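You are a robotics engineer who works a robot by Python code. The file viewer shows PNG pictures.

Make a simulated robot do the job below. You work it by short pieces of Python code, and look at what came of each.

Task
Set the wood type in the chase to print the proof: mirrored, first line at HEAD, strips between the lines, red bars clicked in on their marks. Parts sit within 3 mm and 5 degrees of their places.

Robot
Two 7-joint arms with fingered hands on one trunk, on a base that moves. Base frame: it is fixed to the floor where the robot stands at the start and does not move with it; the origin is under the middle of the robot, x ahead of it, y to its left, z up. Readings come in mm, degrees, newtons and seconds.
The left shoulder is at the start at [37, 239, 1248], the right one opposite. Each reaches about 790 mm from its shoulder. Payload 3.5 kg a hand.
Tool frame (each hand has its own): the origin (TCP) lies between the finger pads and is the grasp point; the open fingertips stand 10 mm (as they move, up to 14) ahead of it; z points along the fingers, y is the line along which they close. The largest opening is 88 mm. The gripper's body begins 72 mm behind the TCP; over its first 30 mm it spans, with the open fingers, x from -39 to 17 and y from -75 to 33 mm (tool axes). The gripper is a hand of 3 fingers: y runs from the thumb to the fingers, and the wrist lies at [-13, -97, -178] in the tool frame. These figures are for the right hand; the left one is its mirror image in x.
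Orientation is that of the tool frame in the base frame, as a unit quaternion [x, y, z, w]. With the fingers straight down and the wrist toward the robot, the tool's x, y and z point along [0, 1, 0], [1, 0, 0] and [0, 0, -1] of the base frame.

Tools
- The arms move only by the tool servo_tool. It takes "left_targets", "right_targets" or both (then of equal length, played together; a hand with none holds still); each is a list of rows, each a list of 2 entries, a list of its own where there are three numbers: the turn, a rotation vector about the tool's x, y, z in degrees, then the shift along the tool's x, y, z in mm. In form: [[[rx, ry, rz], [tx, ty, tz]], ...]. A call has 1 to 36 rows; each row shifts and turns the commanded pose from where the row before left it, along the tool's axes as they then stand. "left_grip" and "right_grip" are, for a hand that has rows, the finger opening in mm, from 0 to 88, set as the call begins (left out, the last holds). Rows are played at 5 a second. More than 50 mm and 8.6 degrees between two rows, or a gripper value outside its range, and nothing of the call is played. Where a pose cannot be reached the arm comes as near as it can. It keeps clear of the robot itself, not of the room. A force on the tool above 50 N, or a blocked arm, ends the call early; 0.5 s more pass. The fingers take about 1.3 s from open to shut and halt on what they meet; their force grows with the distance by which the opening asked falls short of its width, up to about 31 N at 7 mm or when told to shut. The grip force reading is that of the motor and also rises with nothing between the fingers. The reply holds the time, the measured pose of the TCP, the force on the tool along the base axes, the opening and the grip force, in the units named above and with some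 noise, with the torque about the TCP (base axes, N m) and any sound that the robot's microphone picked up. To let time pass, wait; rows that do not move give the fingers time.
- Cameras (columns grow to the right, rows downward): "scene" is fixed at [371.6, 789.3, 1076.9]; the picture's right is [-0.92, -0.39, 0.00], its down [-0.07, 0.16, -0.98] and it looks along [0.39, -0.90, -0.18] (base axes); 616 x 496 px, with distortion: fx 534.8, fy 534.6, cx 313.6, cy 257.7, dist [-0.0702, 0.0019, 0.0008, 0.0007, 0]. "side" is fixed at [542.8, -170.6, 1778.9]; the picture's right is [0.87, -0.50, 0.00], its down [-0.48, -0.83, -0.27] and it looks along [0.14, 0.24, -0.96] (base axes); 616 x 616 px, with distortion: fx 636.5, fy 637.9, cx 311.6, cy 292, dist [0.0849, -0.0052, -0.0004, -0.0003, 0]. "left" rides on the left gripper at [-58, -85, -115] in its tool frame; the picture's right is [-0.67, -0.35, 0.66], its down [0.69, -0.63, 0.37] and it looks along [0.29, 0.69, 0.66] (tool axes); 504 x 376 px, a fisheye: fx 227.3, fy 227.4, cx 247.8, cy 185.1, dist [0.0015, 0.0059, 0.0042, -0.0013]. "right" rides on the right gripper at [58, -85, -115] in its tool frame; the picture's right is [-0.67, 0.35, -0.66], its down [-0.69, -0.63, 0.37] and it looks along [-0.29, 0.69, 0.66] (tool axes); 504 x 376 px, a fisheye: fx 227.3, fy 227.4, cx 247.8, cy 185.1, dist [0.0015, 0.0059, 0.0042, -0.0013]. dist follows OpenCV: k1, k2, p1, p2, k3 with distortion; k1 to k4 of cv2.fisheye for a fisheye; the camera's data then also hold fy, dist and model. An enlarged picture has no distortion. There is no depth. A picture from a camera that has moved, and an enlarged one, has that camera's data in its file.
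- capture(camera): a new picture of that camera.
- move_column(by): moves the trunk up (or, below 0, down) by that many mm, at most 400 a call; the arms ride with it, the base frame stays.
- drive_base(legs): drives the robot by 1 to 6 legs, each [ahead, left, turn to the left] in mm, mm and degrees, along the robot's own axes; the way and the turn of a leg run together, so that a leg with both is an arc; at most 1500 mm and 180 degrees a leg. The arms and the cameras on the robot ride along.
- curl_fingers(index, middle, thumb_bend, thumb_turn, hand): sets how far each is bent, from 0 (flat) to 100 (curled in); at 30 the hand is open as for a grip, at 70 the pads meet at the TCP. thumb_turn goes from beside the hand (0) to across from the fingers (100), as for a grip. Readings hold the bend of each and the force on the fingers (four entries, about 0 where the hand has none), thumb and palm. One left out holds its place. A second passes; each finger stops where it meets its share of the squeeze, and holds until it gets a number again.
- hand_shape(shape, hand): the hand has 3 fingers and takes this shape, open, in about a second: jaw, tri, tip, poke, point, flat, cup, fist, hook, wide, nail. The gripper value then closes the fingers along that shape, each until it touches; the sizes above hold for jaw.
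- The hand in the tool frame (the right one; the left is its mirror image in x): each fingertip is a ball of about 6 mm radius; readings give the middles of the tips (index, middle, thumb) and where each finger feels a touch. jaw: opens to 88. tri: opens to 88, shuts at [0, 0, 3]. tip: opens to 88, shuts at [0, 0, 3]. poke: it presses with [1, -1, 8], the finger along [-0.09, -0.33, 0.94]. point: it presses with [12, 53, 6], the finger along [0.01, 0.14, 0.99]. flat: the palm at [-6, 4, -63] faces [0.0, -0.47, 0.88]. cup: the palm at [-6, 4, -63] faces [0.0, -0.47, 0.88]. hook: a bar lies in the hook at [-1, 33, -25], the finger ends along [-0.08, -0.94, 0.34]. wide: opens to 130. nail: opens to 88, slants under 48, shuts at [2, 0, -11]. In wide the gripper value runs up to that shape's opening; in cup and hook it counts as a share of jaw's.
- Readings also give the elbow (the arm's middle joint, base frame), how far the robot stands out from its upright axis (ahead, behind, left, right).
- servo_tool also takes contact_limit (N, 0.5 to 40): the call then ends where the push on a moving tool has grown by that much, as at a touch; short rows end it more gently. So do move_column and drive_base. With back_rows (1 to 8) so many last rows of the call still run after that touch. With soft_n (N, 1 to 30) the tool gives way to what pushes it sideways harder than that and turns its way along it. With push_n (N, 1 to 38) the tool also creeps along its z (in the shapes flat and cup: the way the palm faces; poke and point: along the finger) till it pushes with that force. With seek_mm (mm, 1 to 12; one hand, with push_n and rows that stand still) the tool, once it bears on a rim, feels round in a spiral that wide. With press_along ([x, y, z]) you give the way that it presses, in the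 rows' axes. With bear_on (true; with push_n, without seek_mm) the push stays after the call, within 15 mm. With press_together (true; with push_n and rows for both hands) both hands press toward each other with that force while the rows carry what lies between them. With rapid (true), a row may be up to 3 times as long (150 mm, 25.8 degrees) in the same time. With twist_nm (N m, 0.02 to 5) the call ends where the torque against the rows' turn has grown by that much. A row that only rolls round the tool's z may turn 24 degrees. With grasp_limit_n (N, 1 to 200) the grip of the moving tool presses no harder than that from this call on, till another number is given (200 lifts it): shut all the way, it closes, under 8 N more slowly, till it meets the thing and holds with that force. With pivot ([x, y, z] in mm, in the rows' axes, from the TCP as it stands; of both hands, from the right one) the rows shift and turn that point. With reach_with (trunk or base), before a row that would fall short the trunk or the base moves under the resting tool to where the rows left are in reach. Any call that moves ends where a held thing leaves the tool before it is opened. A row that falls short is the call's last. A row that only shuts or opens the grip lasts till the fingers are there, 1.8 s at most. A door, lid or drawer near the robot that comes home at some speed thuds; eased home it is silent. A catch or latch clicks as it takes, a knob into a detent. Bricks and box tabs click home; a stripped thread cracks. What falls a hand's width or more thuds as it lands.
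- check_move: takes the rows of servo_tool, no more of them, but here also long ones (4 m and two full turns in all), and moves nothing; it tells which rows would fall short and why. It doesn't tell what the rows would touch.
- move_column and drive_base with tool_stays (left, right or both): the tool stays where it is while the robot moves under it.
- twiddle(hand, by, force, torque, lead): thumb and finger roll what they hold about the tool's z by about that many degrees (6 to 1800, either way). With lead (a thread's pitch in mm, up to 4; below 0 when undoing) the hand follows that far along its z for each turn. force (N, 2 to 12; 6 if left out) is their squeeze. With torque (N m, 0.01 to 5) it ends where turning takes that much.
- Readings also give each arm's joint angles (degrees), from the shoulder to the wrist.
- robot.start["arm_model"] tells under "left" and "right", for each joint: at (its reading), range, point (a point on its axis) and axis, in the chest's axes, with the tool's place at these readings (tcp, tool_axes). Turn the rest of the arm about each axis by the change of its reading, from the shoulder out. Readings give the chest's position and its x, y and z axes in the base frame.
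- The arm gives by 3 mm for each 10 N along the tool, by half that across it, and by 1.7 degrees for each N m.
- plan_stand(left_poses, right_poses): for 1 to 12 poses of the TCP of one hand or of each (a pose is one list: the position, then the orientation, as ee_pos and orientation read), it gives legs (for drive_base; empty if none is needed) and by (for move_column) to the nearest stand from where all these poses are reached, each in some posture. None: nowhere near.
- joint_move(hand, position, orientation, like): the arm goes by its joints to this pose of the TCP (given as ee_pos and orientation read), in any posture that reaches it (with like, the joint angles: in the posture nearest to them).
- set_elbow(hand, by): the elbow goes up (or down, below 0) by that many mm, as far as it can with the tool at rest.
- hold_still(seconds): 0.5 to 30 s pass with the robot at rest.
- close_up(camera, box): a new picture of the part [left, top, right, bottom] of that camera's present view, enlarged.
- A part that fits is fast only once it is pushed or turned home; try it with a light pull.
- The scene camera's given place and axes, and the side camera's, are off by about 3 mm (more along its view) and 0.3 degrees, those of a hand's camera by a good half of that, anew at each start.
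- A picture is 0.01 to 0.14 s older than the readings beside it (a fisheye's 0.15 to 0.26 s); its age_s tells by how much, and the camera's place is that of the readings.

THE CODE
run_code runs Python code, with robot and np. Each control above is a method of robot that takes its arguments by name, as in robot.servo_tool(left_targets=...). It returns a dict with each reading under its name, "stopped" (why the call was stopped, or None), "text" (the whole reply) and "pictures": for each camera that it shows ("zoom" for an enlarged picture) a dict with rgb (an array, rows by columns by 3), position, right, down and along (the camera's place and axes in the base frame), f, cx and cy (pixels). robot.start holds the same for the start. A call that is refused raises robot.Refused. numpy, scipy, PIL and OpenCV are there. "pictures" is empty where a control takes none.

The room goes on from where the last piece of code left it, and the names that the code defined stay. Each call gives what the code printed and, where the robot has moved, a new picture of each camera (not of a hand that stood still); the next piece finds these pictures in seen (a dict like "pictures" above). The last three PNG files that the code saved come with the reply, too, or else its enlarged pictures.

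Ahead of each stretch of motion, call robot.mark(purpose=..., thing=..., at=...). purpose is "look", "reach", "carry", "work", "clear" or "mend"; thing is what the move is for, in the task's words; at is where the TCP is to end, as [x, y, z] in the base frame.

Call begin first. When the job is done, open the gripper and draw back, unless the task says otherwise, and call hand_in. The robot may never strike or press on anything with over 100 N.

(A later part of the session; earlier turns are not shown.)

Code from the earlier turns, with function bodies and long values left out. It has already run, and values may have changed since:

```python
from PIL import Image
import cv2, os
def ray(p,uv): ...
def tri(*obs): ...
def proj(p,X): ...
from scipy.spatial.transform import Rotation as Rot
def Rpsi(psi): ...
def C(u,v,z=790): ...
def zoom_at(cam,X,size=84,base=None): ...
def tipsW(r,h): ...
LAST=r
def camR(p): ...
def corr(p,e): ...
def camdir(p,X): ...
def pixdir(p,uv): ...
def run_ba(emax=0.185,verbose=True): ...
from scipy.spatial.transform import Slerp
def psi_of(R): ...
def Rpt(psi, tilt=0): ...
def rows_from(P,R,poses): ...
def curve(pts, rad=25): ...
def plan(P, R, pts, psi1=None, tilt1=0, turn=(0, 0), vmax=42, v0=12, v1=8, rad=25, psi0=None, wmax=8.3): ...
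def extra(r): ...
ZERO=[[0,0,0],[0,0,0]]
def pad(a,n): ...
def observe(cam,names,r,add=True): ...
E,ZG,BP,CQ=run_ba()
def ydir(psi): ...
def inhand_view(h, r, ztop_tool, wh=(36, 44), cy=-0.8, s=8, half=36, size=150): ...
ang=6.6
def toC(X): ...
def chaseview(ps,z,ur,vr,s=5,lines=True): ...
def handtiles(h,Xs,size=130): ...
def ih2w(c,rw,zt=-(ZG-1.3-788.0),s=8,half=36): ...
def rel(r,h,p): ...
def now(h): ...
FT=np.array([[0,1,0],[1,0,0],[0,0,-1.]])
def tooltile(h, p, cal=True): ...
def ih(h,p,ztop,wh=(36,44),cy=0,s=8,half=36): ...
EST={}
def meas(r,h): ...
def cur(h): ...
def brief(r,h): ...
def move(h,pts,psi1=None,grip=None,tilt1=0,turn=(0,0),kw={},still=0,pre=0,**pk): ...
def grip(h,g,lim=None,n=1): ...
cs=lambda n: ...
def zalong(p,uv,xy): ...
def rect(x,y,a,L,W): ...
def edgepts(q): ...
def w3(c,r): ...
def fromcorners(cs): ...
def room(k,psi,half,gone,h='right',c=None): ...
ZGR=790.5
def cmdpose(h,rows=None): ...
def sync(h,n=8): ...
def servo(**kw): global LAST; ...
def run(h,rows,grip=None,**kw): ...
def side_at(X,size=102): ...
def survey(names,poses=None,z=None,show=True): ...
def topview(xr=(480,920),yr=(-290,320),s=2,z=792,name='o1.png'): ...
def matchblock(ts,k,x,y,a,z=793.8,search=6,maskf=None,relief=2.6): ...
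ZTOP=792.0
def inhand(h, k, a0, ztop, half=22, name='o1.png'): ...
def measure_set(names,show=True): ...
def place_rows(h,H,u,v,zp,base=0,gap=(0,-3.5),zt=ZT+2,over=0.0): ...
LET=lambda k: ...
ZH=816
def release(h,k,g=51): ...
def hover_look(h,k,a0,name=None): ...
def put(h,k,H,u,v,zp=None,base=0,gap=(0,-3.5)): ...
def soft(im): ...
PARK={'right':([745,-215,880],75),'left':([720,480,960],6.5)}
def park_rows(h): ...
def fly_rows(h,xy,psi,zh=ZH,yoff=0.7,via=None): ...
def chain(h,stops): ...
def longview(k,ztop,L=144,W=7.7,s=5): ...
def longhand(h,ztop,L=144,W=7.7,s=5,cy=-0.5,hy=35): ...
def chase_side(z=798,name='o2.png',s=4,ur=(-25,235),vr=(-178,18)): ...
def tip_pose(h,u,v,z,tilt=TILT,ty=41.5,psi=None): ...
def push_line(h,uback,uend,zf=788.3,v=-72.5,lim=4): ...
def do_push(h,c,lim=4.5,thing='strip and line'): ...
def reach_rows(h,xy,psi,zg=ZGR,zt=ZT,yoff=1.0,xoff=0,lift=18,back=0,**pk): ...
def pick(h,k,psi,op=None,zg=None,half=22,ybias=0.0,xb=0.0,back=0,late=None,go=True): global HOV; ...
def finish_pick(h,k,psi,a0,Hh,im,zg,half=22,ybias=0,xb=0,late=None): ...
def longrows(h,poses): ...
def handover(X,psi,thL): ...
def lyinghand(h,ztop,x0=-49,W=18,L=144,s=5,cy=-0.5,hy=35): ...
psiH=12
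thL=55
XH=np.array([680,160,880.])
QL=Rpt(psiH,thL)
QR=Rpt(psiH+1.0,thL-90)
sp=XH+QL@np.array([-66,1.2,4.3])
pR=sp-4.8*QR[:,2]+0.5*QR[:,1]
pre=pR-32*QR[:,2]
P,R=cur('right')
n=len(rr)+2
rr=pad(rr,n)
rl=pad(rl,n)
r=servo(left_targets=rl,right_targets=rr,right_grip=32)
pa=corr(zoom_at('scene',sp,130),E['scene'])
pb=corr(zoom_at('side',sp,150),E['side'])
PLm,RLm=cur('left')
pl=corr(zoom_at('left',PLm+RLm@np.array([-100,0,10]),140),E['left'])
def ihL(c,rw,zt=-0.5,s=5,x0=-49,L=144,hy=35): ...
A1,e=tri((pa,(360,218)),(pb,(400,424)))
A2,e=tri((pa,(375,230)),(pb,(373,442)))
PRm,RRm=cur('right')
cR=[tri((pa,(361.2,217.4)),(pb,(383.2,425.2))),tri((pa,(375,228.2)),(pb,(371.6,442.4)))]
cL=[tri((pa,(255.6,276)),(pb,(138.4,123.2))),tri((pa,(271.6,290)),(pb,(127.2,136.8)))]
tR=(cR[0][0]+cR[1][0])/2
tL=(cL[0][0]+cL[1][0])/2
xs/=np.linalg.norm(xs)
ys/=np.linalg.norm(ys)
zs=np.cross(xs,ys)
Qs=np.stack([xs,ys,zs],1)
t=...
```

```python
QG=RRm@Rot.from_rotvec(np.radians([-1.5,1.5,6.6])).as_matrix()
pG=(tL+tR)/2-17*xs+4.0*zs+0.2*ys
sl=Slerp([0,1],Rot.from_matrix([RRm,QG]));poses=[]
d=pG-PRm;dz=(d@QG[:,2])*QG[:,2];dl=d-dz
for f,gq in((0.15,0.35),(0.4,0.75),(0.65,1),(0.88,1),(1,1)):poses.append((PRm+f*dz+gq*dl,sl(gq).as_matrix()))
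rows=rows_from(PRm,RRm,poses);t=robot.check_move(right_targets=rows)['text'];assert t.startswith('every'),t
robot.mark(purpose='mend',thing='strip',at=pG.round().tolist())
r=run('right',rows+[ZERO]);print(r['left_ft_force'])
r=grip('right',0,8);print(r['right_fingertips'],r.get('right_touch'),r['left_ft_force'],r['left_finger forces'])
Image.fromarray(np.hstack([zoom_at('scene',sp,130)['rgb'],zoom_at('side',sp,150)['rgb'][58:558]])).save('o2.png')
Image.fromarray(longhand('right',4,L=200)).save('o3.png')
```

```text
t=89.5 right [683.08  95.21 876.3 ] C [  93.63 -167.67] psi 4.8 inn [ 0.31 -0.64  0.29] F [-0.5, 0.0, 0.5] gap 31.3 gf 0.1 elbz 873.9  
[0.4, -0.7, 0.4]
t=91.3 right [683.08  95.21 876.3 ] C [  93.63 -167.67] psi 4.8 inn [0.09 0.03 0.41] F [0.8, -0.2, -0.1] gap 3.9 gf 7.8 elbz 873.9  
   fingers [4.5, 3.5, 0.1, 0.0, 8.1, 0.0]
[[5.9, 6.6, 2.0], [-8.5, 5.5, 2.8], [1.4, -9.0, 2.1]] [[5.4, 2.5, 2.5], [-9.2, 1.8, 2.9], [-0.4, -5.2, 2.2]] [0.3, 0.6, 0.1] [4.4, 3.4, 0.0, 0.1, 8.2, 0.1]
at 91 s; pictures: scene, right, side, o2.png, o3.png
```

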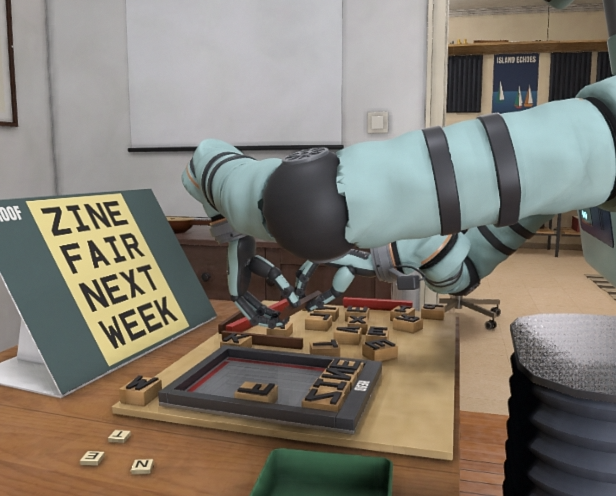

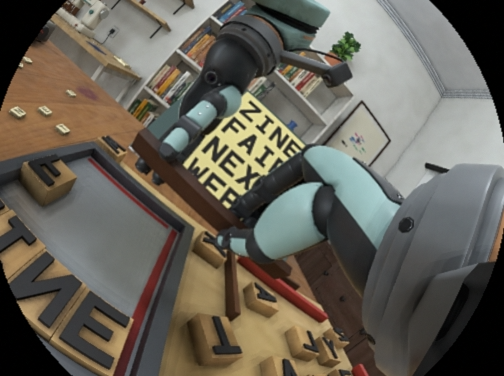

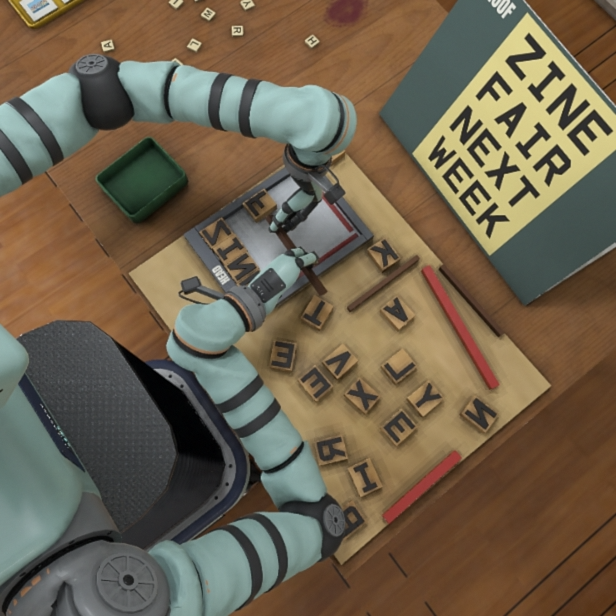

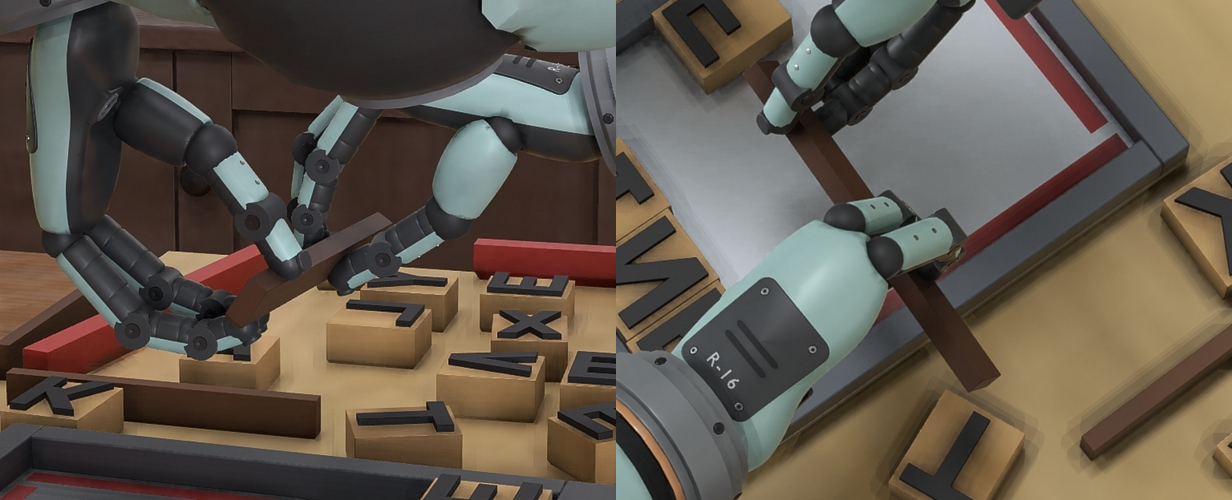

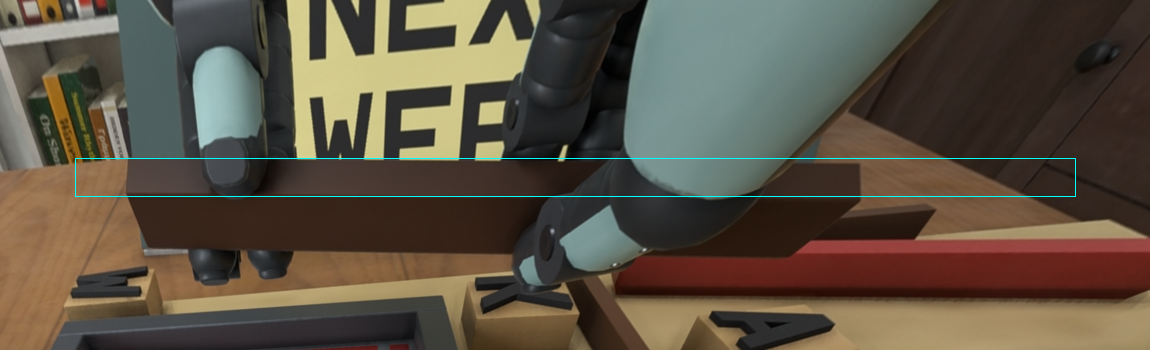

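```python
r=grip('left',34)
P,R=cur('left');p1=P-30*R[:,2]+12*R[:,0]
rl=rows_from(P,R,plan(P,R,[p1,p1+[0,90,25],PARK['left'][0]],6.5,0,turn=(45,0),v0=8))
P,R=cur('right');tg=C(69,-92,828)
rr=[ZERO]*4+rows_from(P,R,plan(P,R,[tg+[3,-8,30],tg],ang,0,turn=(0,12),vmax=22,v0=6,wmax=6))+[ZERO]*2
n=max(len(rr),len(rl));rr=pad(rr,n);rl=pad(rl,n)
t=robot.check_move(left_targets=rl,right_targets=rr)['text'];print(n,t);assert t.startswith('every')
robot.mark(purpose='mend',thing='strip',at=C(69,-90,793).round().tolist())
r=servo(left_targets=rl,right_targets=rr);brief(r,'left');brief(r,'right');print(r['right_finger forces'])
Image.fromarray(longhand('right',4,L=200)).save('o3.png')
pa=corr(zoom_at('scene',tg,130),E['scene']);pb=corr(zoom_at('side',tg,130),E['side'])
Image.fromarray(pa['rgb']).save('o1.png');Image.fromarray(pb['rgb']).save('o2.png')
```

```text
t=92.6 left [680. 160. 880.] C [  98.02 -102.95] psi 12.0 inn [0.71 1.68 0.75] F [0.0, 0.2, -0.2] gap 31.1 gf 0.0 elbz 1039.5  
   fingers [0.0, 0.1, 0.1, 0.0, 0.0, 0.1]
14 every row is in reach
left fingertips at the last pose, as now bent (base frame): [[743.0, 478.0, 957.0], [741.0, 493.0, 957.0], [696.0, 477.0, 957.0]]
right fingertips at the last pose, as now bent (base frame): [[656.0, 174.0, 825.0], [657.0, 159.0, 824.0], [640.0, 167.0, 826.0]]
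t=96.4 left [720. 480. 960.] C [174.53 210.33] psi 6.5 inn [-0.62  1.07 -1.61] F [1.1, -0.6, 0.0] gap 31.5 gf 0.0 elbz 994.2  
t=96.4 right [649.92 167.54 828.  ] C [ 69. -92.] psi 6.6 inn [ 0.08  0.51 -0.35] F [0.4, 0.3, 0.5] gap 2.7 gf 8.2 elbz 868.8  
[5.0, 2.9, 0.0, 0.0, 7.7, 0.1]
at 96 s; pictures: scene, right, left, side, o3.png, o1.png, o2.png
```

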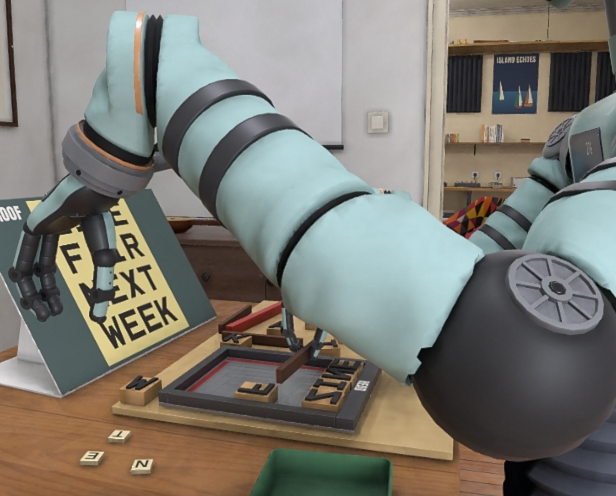

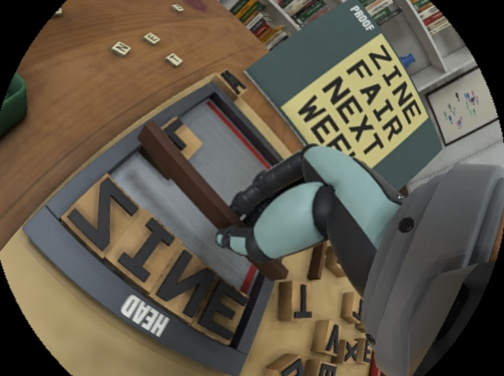

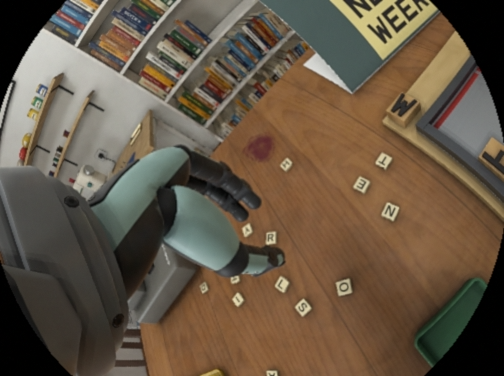

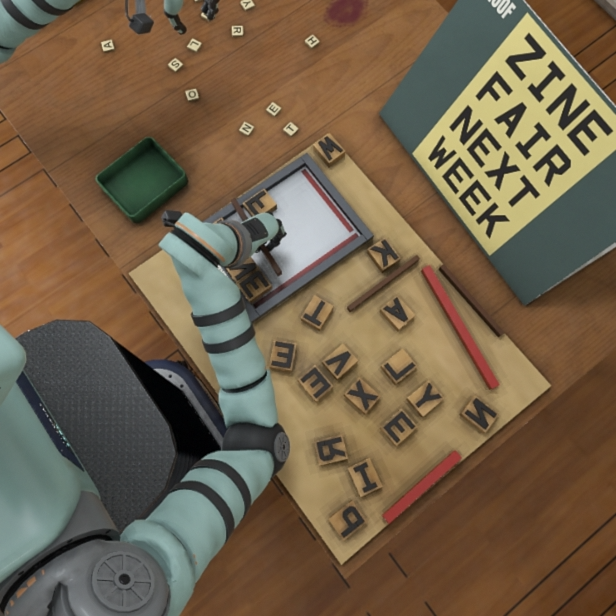

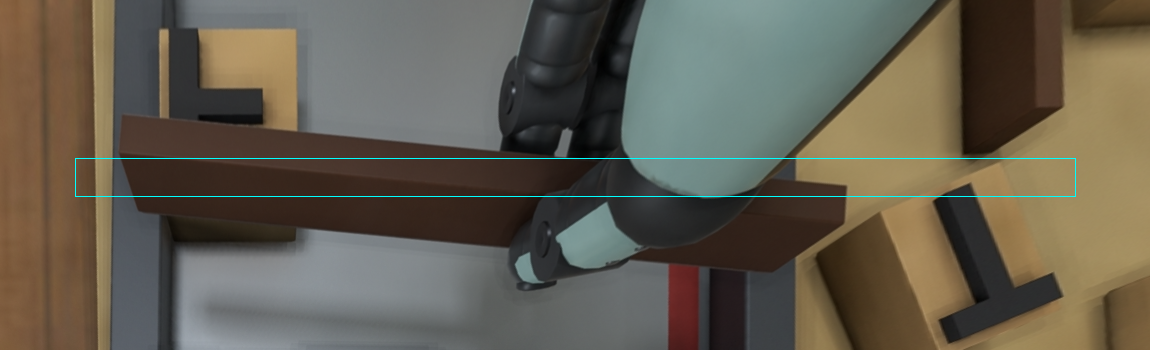

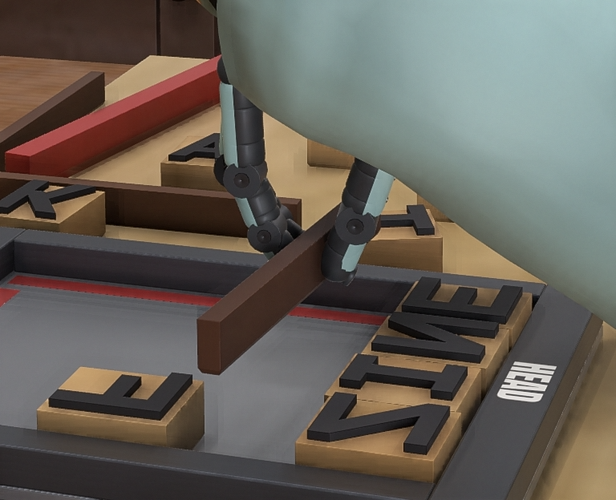

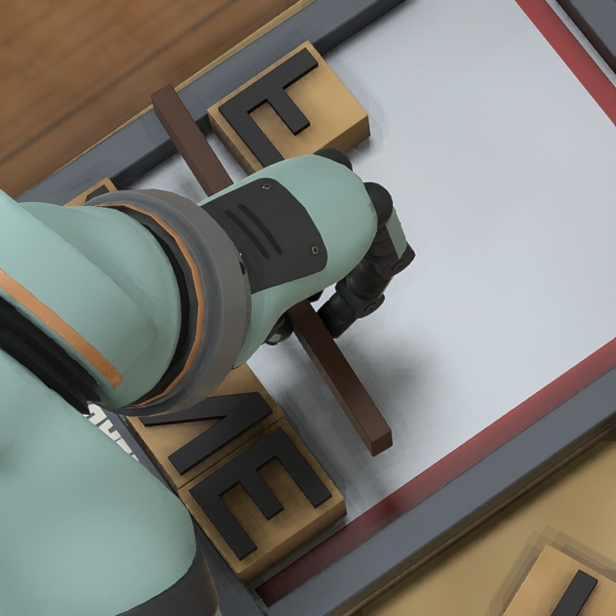

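```python
PRm,RRm=cur('right');ph=corr(zoom_at('right',PRm,200),E['right'])
def hray(c,rw,zt=4,s=5,L=200,hy=35):
    # ray through a pixel of the tool-frame view, in the base frame
    q=tooltile('right',ph);o=FT.T@q['position'];X=np.array([L/2+15-c/s,hy-rw/s,-zt]);d=X-o
    return PRm+RRm@o,RRm@d/np.linalg.norm(d)
def trirays(rs):
    A=sum(np.eye(3)-np.outer(d,d) for o,d in rs);b=sum((np.eye(3)-np.outer(d,d))@o for o,d in rs);X=np.linalg.solve(A,b)
    return X,[round(float(np.linalg.norm(np.cross(X-o,d))),2) for o,d in rs]
cs_=[trirays([ray(pa,(197,318)),ray(pb,(170,84)),hray(122,114)]),trirays([ray(pa,(219,322)),ray(pb,(152,94)),hray(120,153)]),trirays([ray(pb,(389,432)),hray(846,186)]),trirays([ray(pb,(371,442)),hray(845,222)])]
for X,e in cs_:print(toC(X),X[2].round(1),e)
print(LAST['right_elbow'])
r=robot.set_elbow(hand='right',by=110);LAST=r;print(r['right_elbow'],r['right_joint angles'],r['right_ee_pos'],r['stopped']);sync('right',6)
Image.fromarray(longhand('right',4,L=200)).save('o3.png')
```

```text
[77.19 -2.4 ] 835.4 [0.44, 0.46, 0.77]
[70.01 -1.85] 835.2 [0.53, 0.23, 0.69]
[  65.34 -145.45] 832.9 [0.77, 0.77]
[  58.32 -144.96] 833.1 [0.5, 0.5]
[490.5, -104.2, 868.8]
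[581.0, -140.0, 975.6] [74.7, 16.6, -67.2, 102.6, 70.6, -124.8, 131.7] [650.6, 167.6, 828.6] None
sync right [-0.11  0.06 -0.04] [-0.2   0.08 -0.06] rms 0.25
at 98 s; pictures: scene, side, o3.png
```

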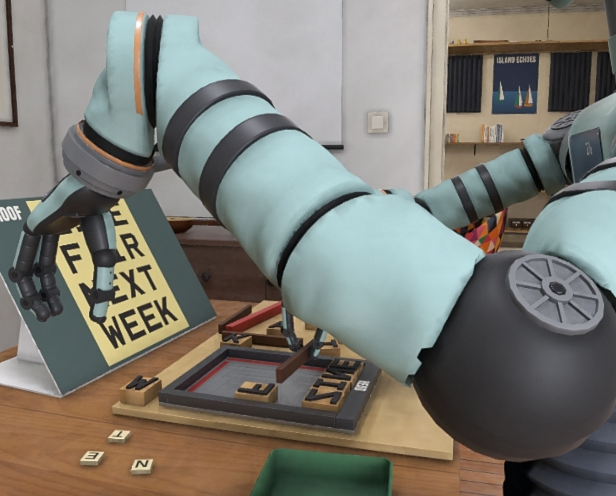

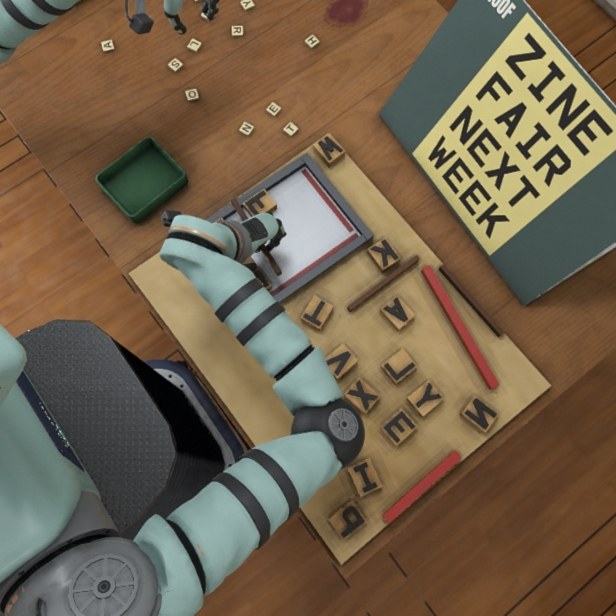

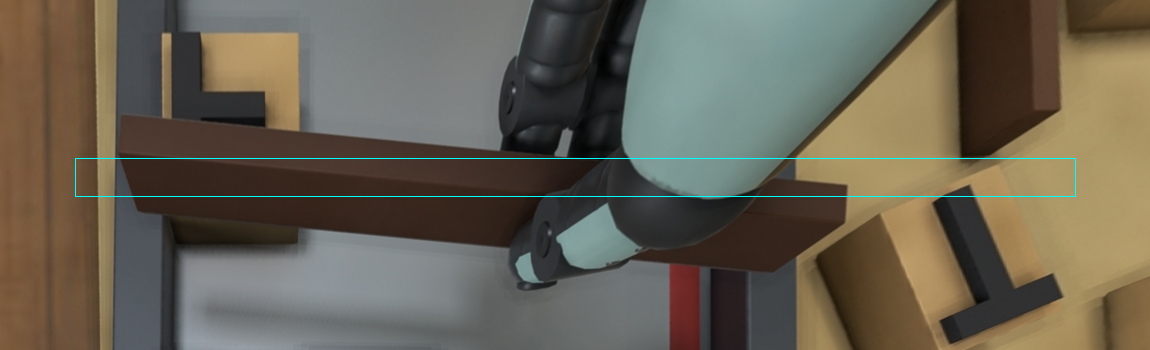

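```python
P,R=cur('right');cS=C(67.7,-73.65,834.15);loc=R.T@(cS-P)
Qn=Rot.from_rotvec(np.radians(4.7)*np.array([0,0,1.])).as_matrix()@Rot.from_rotvec(-np.radians(0.9)*ydir(ang)).as_matrix()@R
print('left end z change',(Qn@(loc+[72,0,0]))[2]-(R@(loc+[72,0,0]))[2])
tg=lambda u,v,z:C(u,v,z)-Qn@loc
sl=Slerp([0,1],Rot.from_matrix([R,Qn]))
poses=[(C(68,-75.5,829)-sl(0.5).as_matrix()@loc,sl(0.5).as_matrix()),(tg(68.3,-77,821),Qn),(tg(68.3,-77,812),Qn),(tg(68.3,-77,804),Qn),(tg(68.3,-76.5,799),Qn),(tg(68.3,-74.5,797),Qn),(tg(68.3,-73,796.0),Qn)]
robot.mark(purpose='mend',thing='strip',at=poses[-1][0].round().tolist())
r=run('right',rows_from(P,R,poses)+[ZERO]*2);print(r['right_mean force'])
chase_side(795.5)
Image.fromarray(zoom_at('scene',C(68,-60,790),130)['rgb']).save('o1.png')
Image.fromarray(longhand('right',5,L=200)).save('o3.png')
```

```text
left end z change -1.4188398496563028
t=99.4 right [651.82 168.55 790.1 ] C [ 71.   -91.21] psi 11.4 inn [-0.91 -0.21 -0.35] F [-0.5, -0.1, 0.6] gap 3.2 gf 8.1 elbz 956.6  
[0.45, -1.0, 0.08]
at 99 s; pictures: scene, right, side, o2.png, o1.png, o3.png
```

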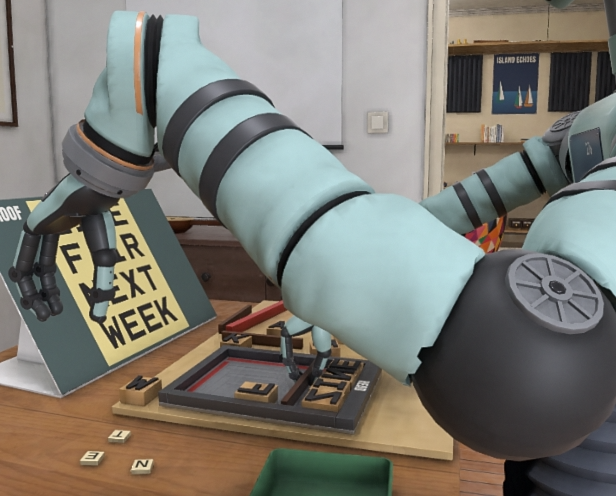

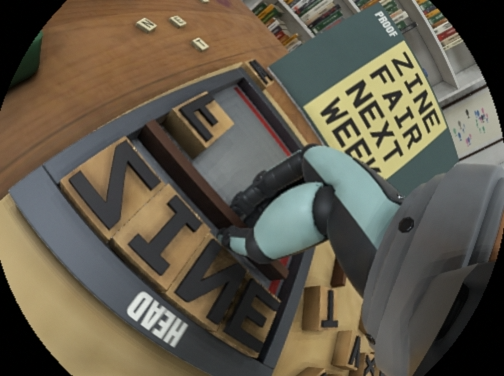

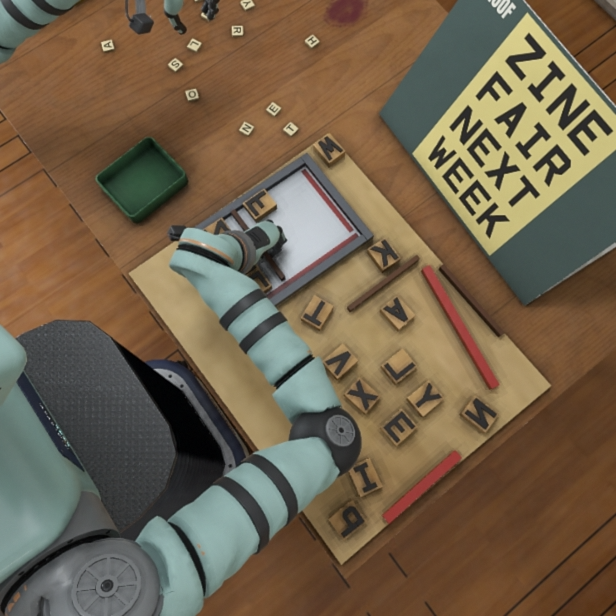

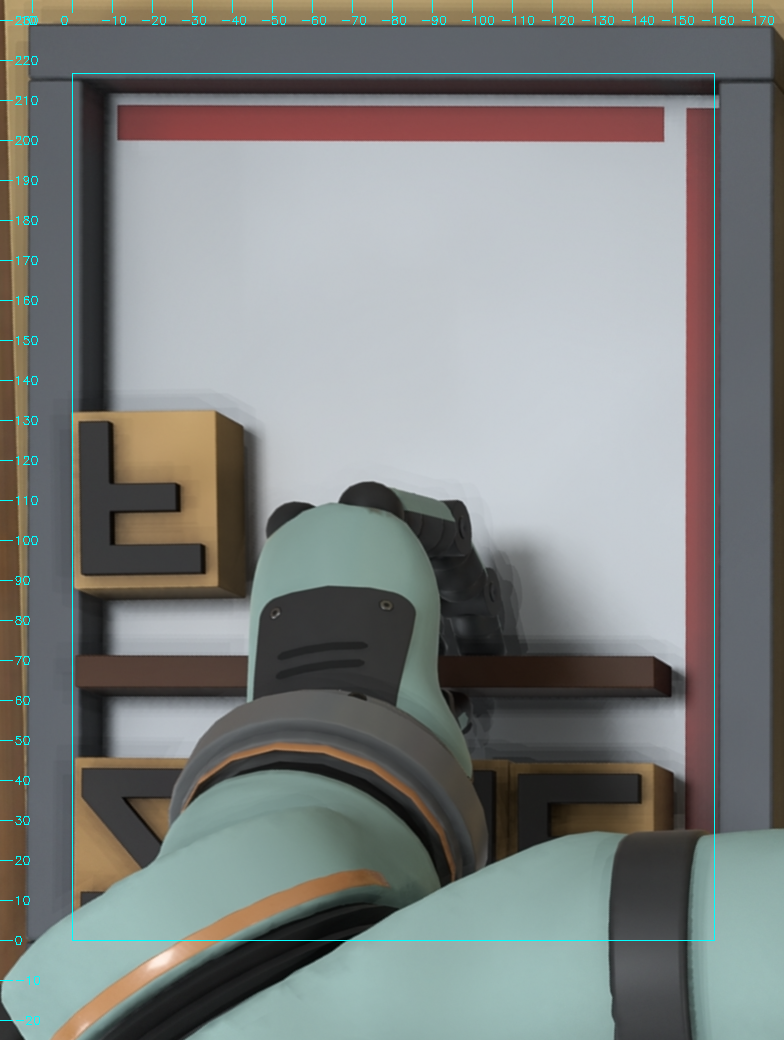

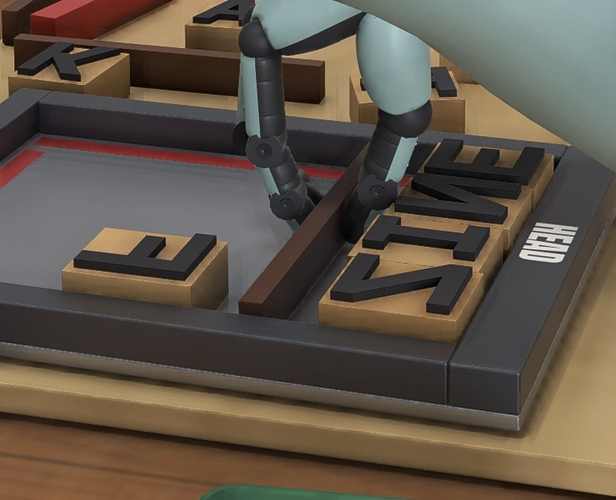

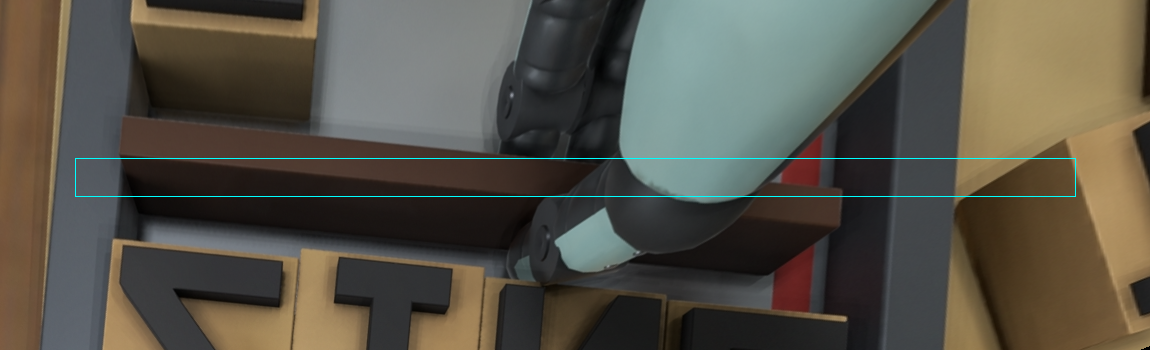

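```python
release('right','strip',14)
print(LAST['right_fingertips'],LAST['right_finger forces'])
H=pick('right','A',BP['A'][2]+180,late=51)
measure_set(['Z','I1','N1','E4','F'])
chase_side(795.5)
```

```text
t=100.9 right [651.82 168.55 790.1 ] C [ 71.   -91.21] psi 11.4 inn [2.07 0.3  1.35] F [5.3, 1.4, 3.4] gap 13.2 gf 0.1 elbz 959.8  
   fingers [0.0, 0.0, 0.1, 0.1, 6.0, 0.0]
[[4.8, 11.9, 3.1], [-8.1, 11.0, 4.6], [1.1, -13.3, 1.9]] [0.0, 0.0, 0.1, 0.1, 6.0, 0.0]
  survey A:[0.0, -0.0, 0.1]/0.12
t=104.2 right [784.81 -24.7  816.  ] C [ 180.9  -298.47] psi 100.7 inn [1.28 0.17 0.48] F [-0.1, 0.3, 0.4] gap 14.1 gf 0.1 elbz 1010.2  
  hover A [-3.42  0.88  0.73] 0.26
Traceback (most recent call last):
  File "code62", line 4, in <module>
    H=pick('right','A',BP['A'][2]+180,late=51)
  File "code49", line 21, in pick
    assert e<0.24 and abs(Hh[0]+ybias)<5 and abs(Hh[1]-xb)<5 and abs(Hh[2])<6,'look first'
           ^^^^^^^^^^^^^^^^^^^^^^^^^^^^^^^^^^^^^^^^^^^^^^^^^^^^^^^^^^^^^^^^^^
AssertionError: look first
at 104 s; pictures: scene, right, side, o1.png
```

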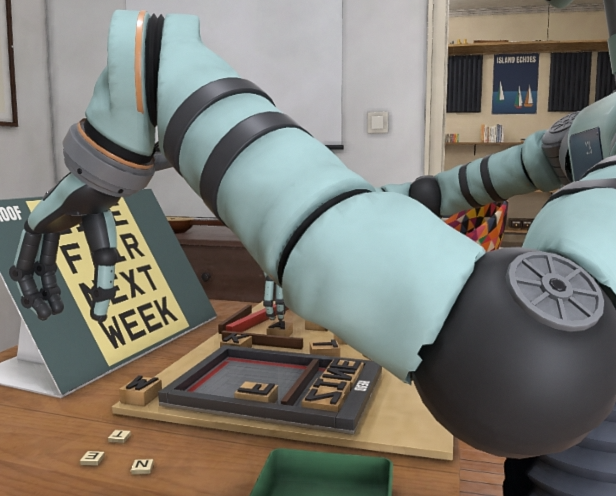

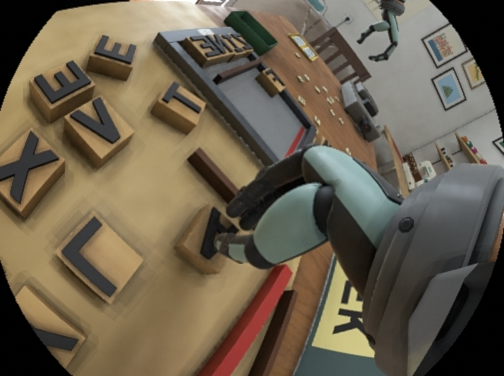

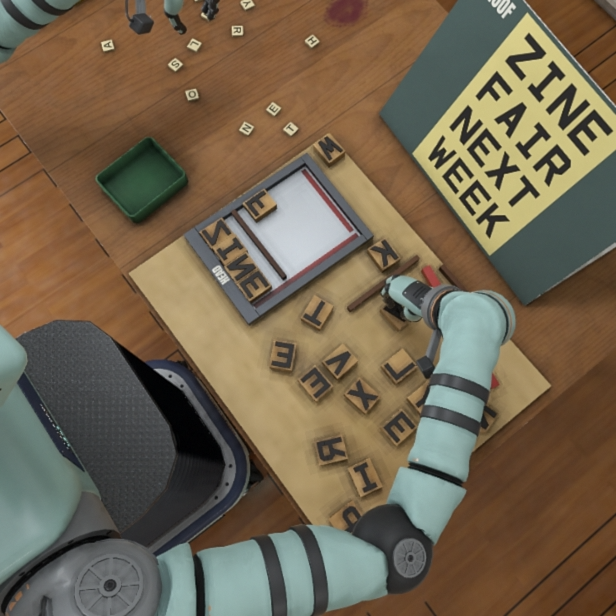

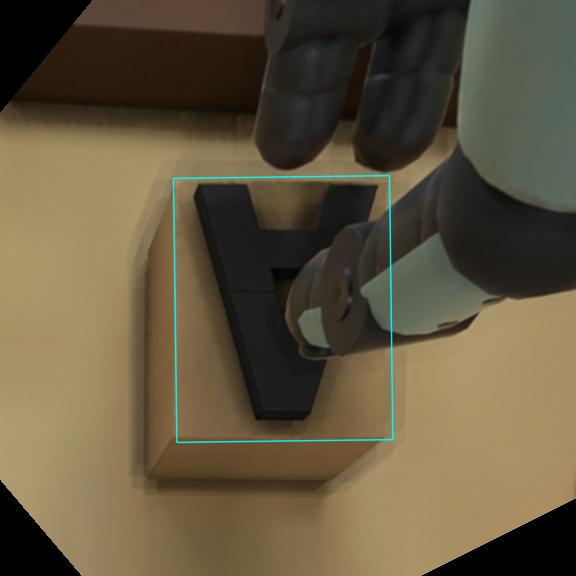

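```python
def finish_pick(h,k,psi,a0,Hh,im,zg,half=22,ybias=0,xb=0,late=None,gain=0.7):
    P,R=cur(h);y=ydir(psi);x=np.array([-y[1],y[0],0])
    g=np.r_[P[:2],zg]+gain*((Hh[0]+0.7+ybias)*y+(Hh[1]-xb)*x)
    ps1=psi+0.5*Hh[2]
    if late is None: r=move(h,[g+[0,0,14],g],ps1,vmax=20,v1=5,rad=5)
    else:
        Q=Rpsi(ps1);n=int(np.ceil(abs(late-LAST[h+'_finger_gap'])/13));P1=np.r_[g[:2],808.]
        poses=[(P+(P1-P)*(i+1)/n,Q) for i in range(n)]+plan(P1,Q,[g],vmax=10,v0=5,v1=5)
        r=run(h,rows_from(P,R,poses),grip=late)
    assert not r['stopped']
    r=grip(h,2*half-8,10)
    H,e,im2=inhand(h,k,a0,ZTOP-EST[h]['Pm'][2],half,name=None);Image.fromarray(np.hstack([im,im2])).save('o1.png')
    assert r[h+'_grasp_force']>6 and e<0.25
    return H
def pick(h,k,psi,op=None,zg=None,half=22,ybias=0.0,xb=0.0,back=0,late=None,go=True):
    zg=zg or ZGR
    o,e=survey([k])[k]
    if e<0.2:
        d=o-BP[k];BP[k]=o;psi+=d[2]
    a0=round((BP[k][2]-psi)/90)*90
    robot.mark(purpose='reach',thing='type block '+LET(k),at=[*BP[k][:2].round().tolist(),round(zg)])
    rows,g=reach_rows(h,BP[k],psi,zg=ZH,zt=840,yoff=0.7+ybias,xoff=xb,back=back,v1=4)
    t=robot.check_move(**{h+'_targets':rows})['text']
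    assert t.startswith('every row'),t
    r=run(h,rows+[ZERO]*2,grip=op);assert not r['stopped']
    Hh,e,im=hover_look(h,k,a0);Image.fromarray(im).save('o1.png')
    global HOV;HOV=(h,k,psi,a0,Hh,im,zg,half,ybias,xb,late)
    assert e<0.3 and abs(Hh[0]+ybias)<5 and abs(Hh[1]-xb)<5 and abs(Hh[2])<6,'look first'
    if go:return finish_pick(*HOV)
a=list(HOV);a[4]=np.array([-1.4,0.2,0.3]);H=finish_pick(*a)
measure_set(['Z','I1','N1','E4','F'])
chase_side(795.5)
# room for the second I
for xb in(0,4,6,7,8):
    psi=BP['I2'][2]+180;y=ydir(psi)[:2];x=np.array([-y[1],y[0]]);c=BP['I2'][:2]-xb*x
    ed=edgepts(rect(*BP['R'],44,36))
    print(xb,[round(float(np.linalg.norm(ed-(c+x*bx+y*by),axis=1).min()),1) for bx,by in((5,29.5),(-9.5,29.5),(5,35))])
```

```text
t=105.6 right [784.76 -25.21 790.5 ] C [ 180.8  -298.97] psi 100.9 inn [1.48 0.26 0.69] F [0.2, -0.3, 0.1] gap 49.3 gf 0.0 elbz 994.0  
t=106.7 right [784.76 -25.21 790.5 ] C [ 180.8  -298.97] psi 100.9 inn [1.48 0.28 0.78] F [0.4, -0.3, 0.6] gap 40.0 gf 10.5 elbz 996.0  
   fingers [5.8, 2.6, 0.1, 0.0, 8.3, 0.0]
  inhand A [ 0.05  0.54 -0.56] 0.07
  in chase Z:[23.5, -19.2, -0.2]/0.12 I1:[25.1, -55.3, -0.3]/0.06 N1:[22.2, -91.8, -0.0]/0.14 E4:[22.1, -128.0, -0.1]/0.13 F:[109.8, -18.8, 0.2]/0.09
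0 [8.4, 21.8, 6.5]
4 [11.9, 25.7, 10.4]
6 [13.7, 27.7, 12.4]
7 [14.6, 28.7, 13.4]
8 [15.6, 29.7, 14.4]
at 107 s; pictures: scene, right, side, o1.png, o2.png
```

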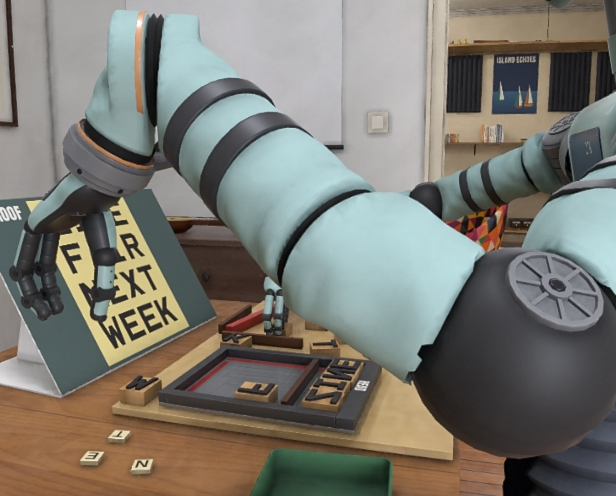

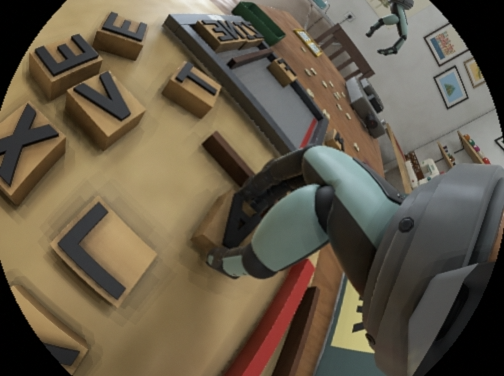

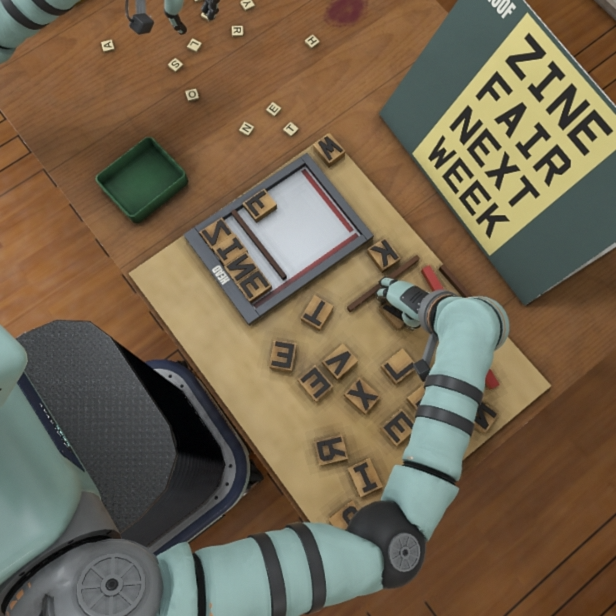

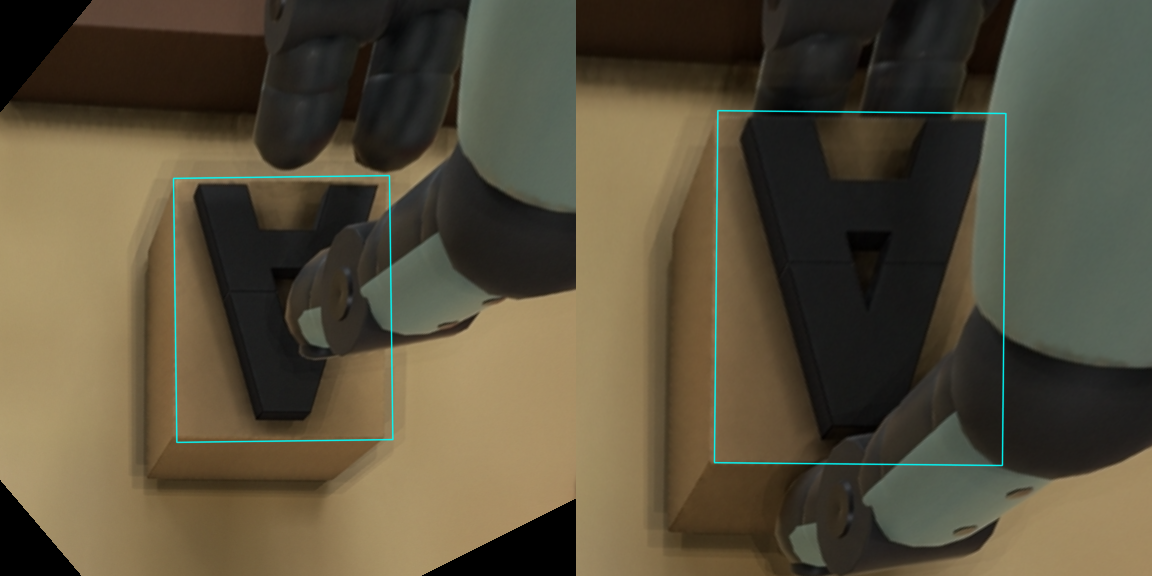

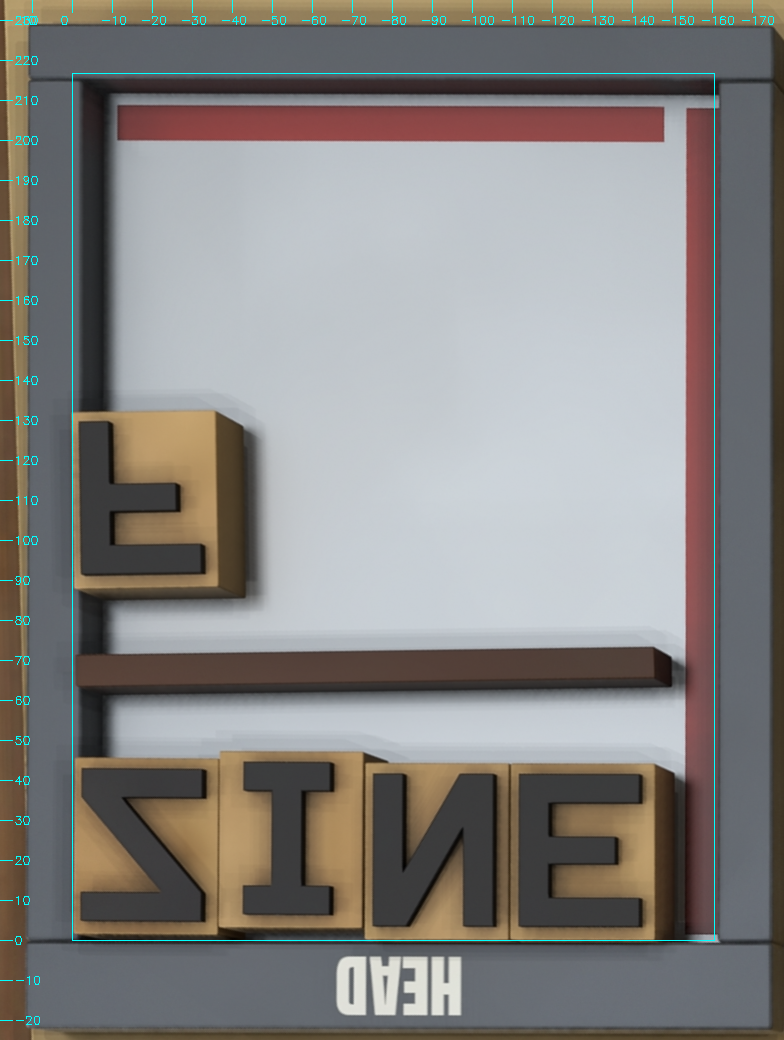

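```python
put('right','A',H,116,-54.4)
release('right','type block A',50)
H=pick('right','I2',BP['I2'][2]+180,xb=3)
measure_set(['F','A'])
```

```text
t=110.6 right [692.31 209.75 797.5 ] C [115.96 -54.94] psi 7.2 inn [ 0.87 -0.33 -0.33] F [0.2, -1.5, 1.0] gap 39.5 gf 9.8 elbz 994.0  
  mean F [0.44, -1.42, 1.15]
t=112.1 right [692.31 209.75 797.5 ] C [115.96 -54.94] psi 7.2 inn [ 0.98  0.81 -0.16] F [0.3, -0.2, 0.6] gap 48.7 gf 0.0 elbz 994.0  
   fingers [0.0, 0.0, 0.1, 0.0, 0.1, 0.0]
  survey I2:[-0.0, -0.0, 0.0]/0.07
t=115.5 right [ 612.36 -213.68  816.  ] C [ -12.12 -466.38] psi 84.1 inn [ 1.04 -0.94  0.96] F [-0.4, 0.4, -0.7] gap 48.7 gf 0.1 elbz 1130.7  
  hover I2 [-1.15  4.59 -0.54] 0.09
t=116.4 right [ 611.22 -213.88  790.5 ] C [ -13.28 -466.45] psi 83.8 inn [0.85 0.71 1.76] F [0.6, 0.6, -0.4] gap 48.7 gf 0.0 elbz 1116.5  
t=117.5 right [ 611.22 -213.88  790.5 ] C [ -13.28 -466.45] psi 83.8 inn [0.95 0.34 1.88] F [-0.7, -0.1, 1.6] gap 39.9 gf 10.4 elbz 1114.1  
   fingers [6.4, 2.7, 0.0, 0.0, 8.9, 0.0]
  inhand I2 [-0.69  3.36 -0.27] 0.08
  in chase F:[109.8, -18.7, -0.0]/0.09 A:[114.9, -54.8, 0.7]/0.09
at 118 s; pictures: scene, right, side, o2.png, o1.png
```

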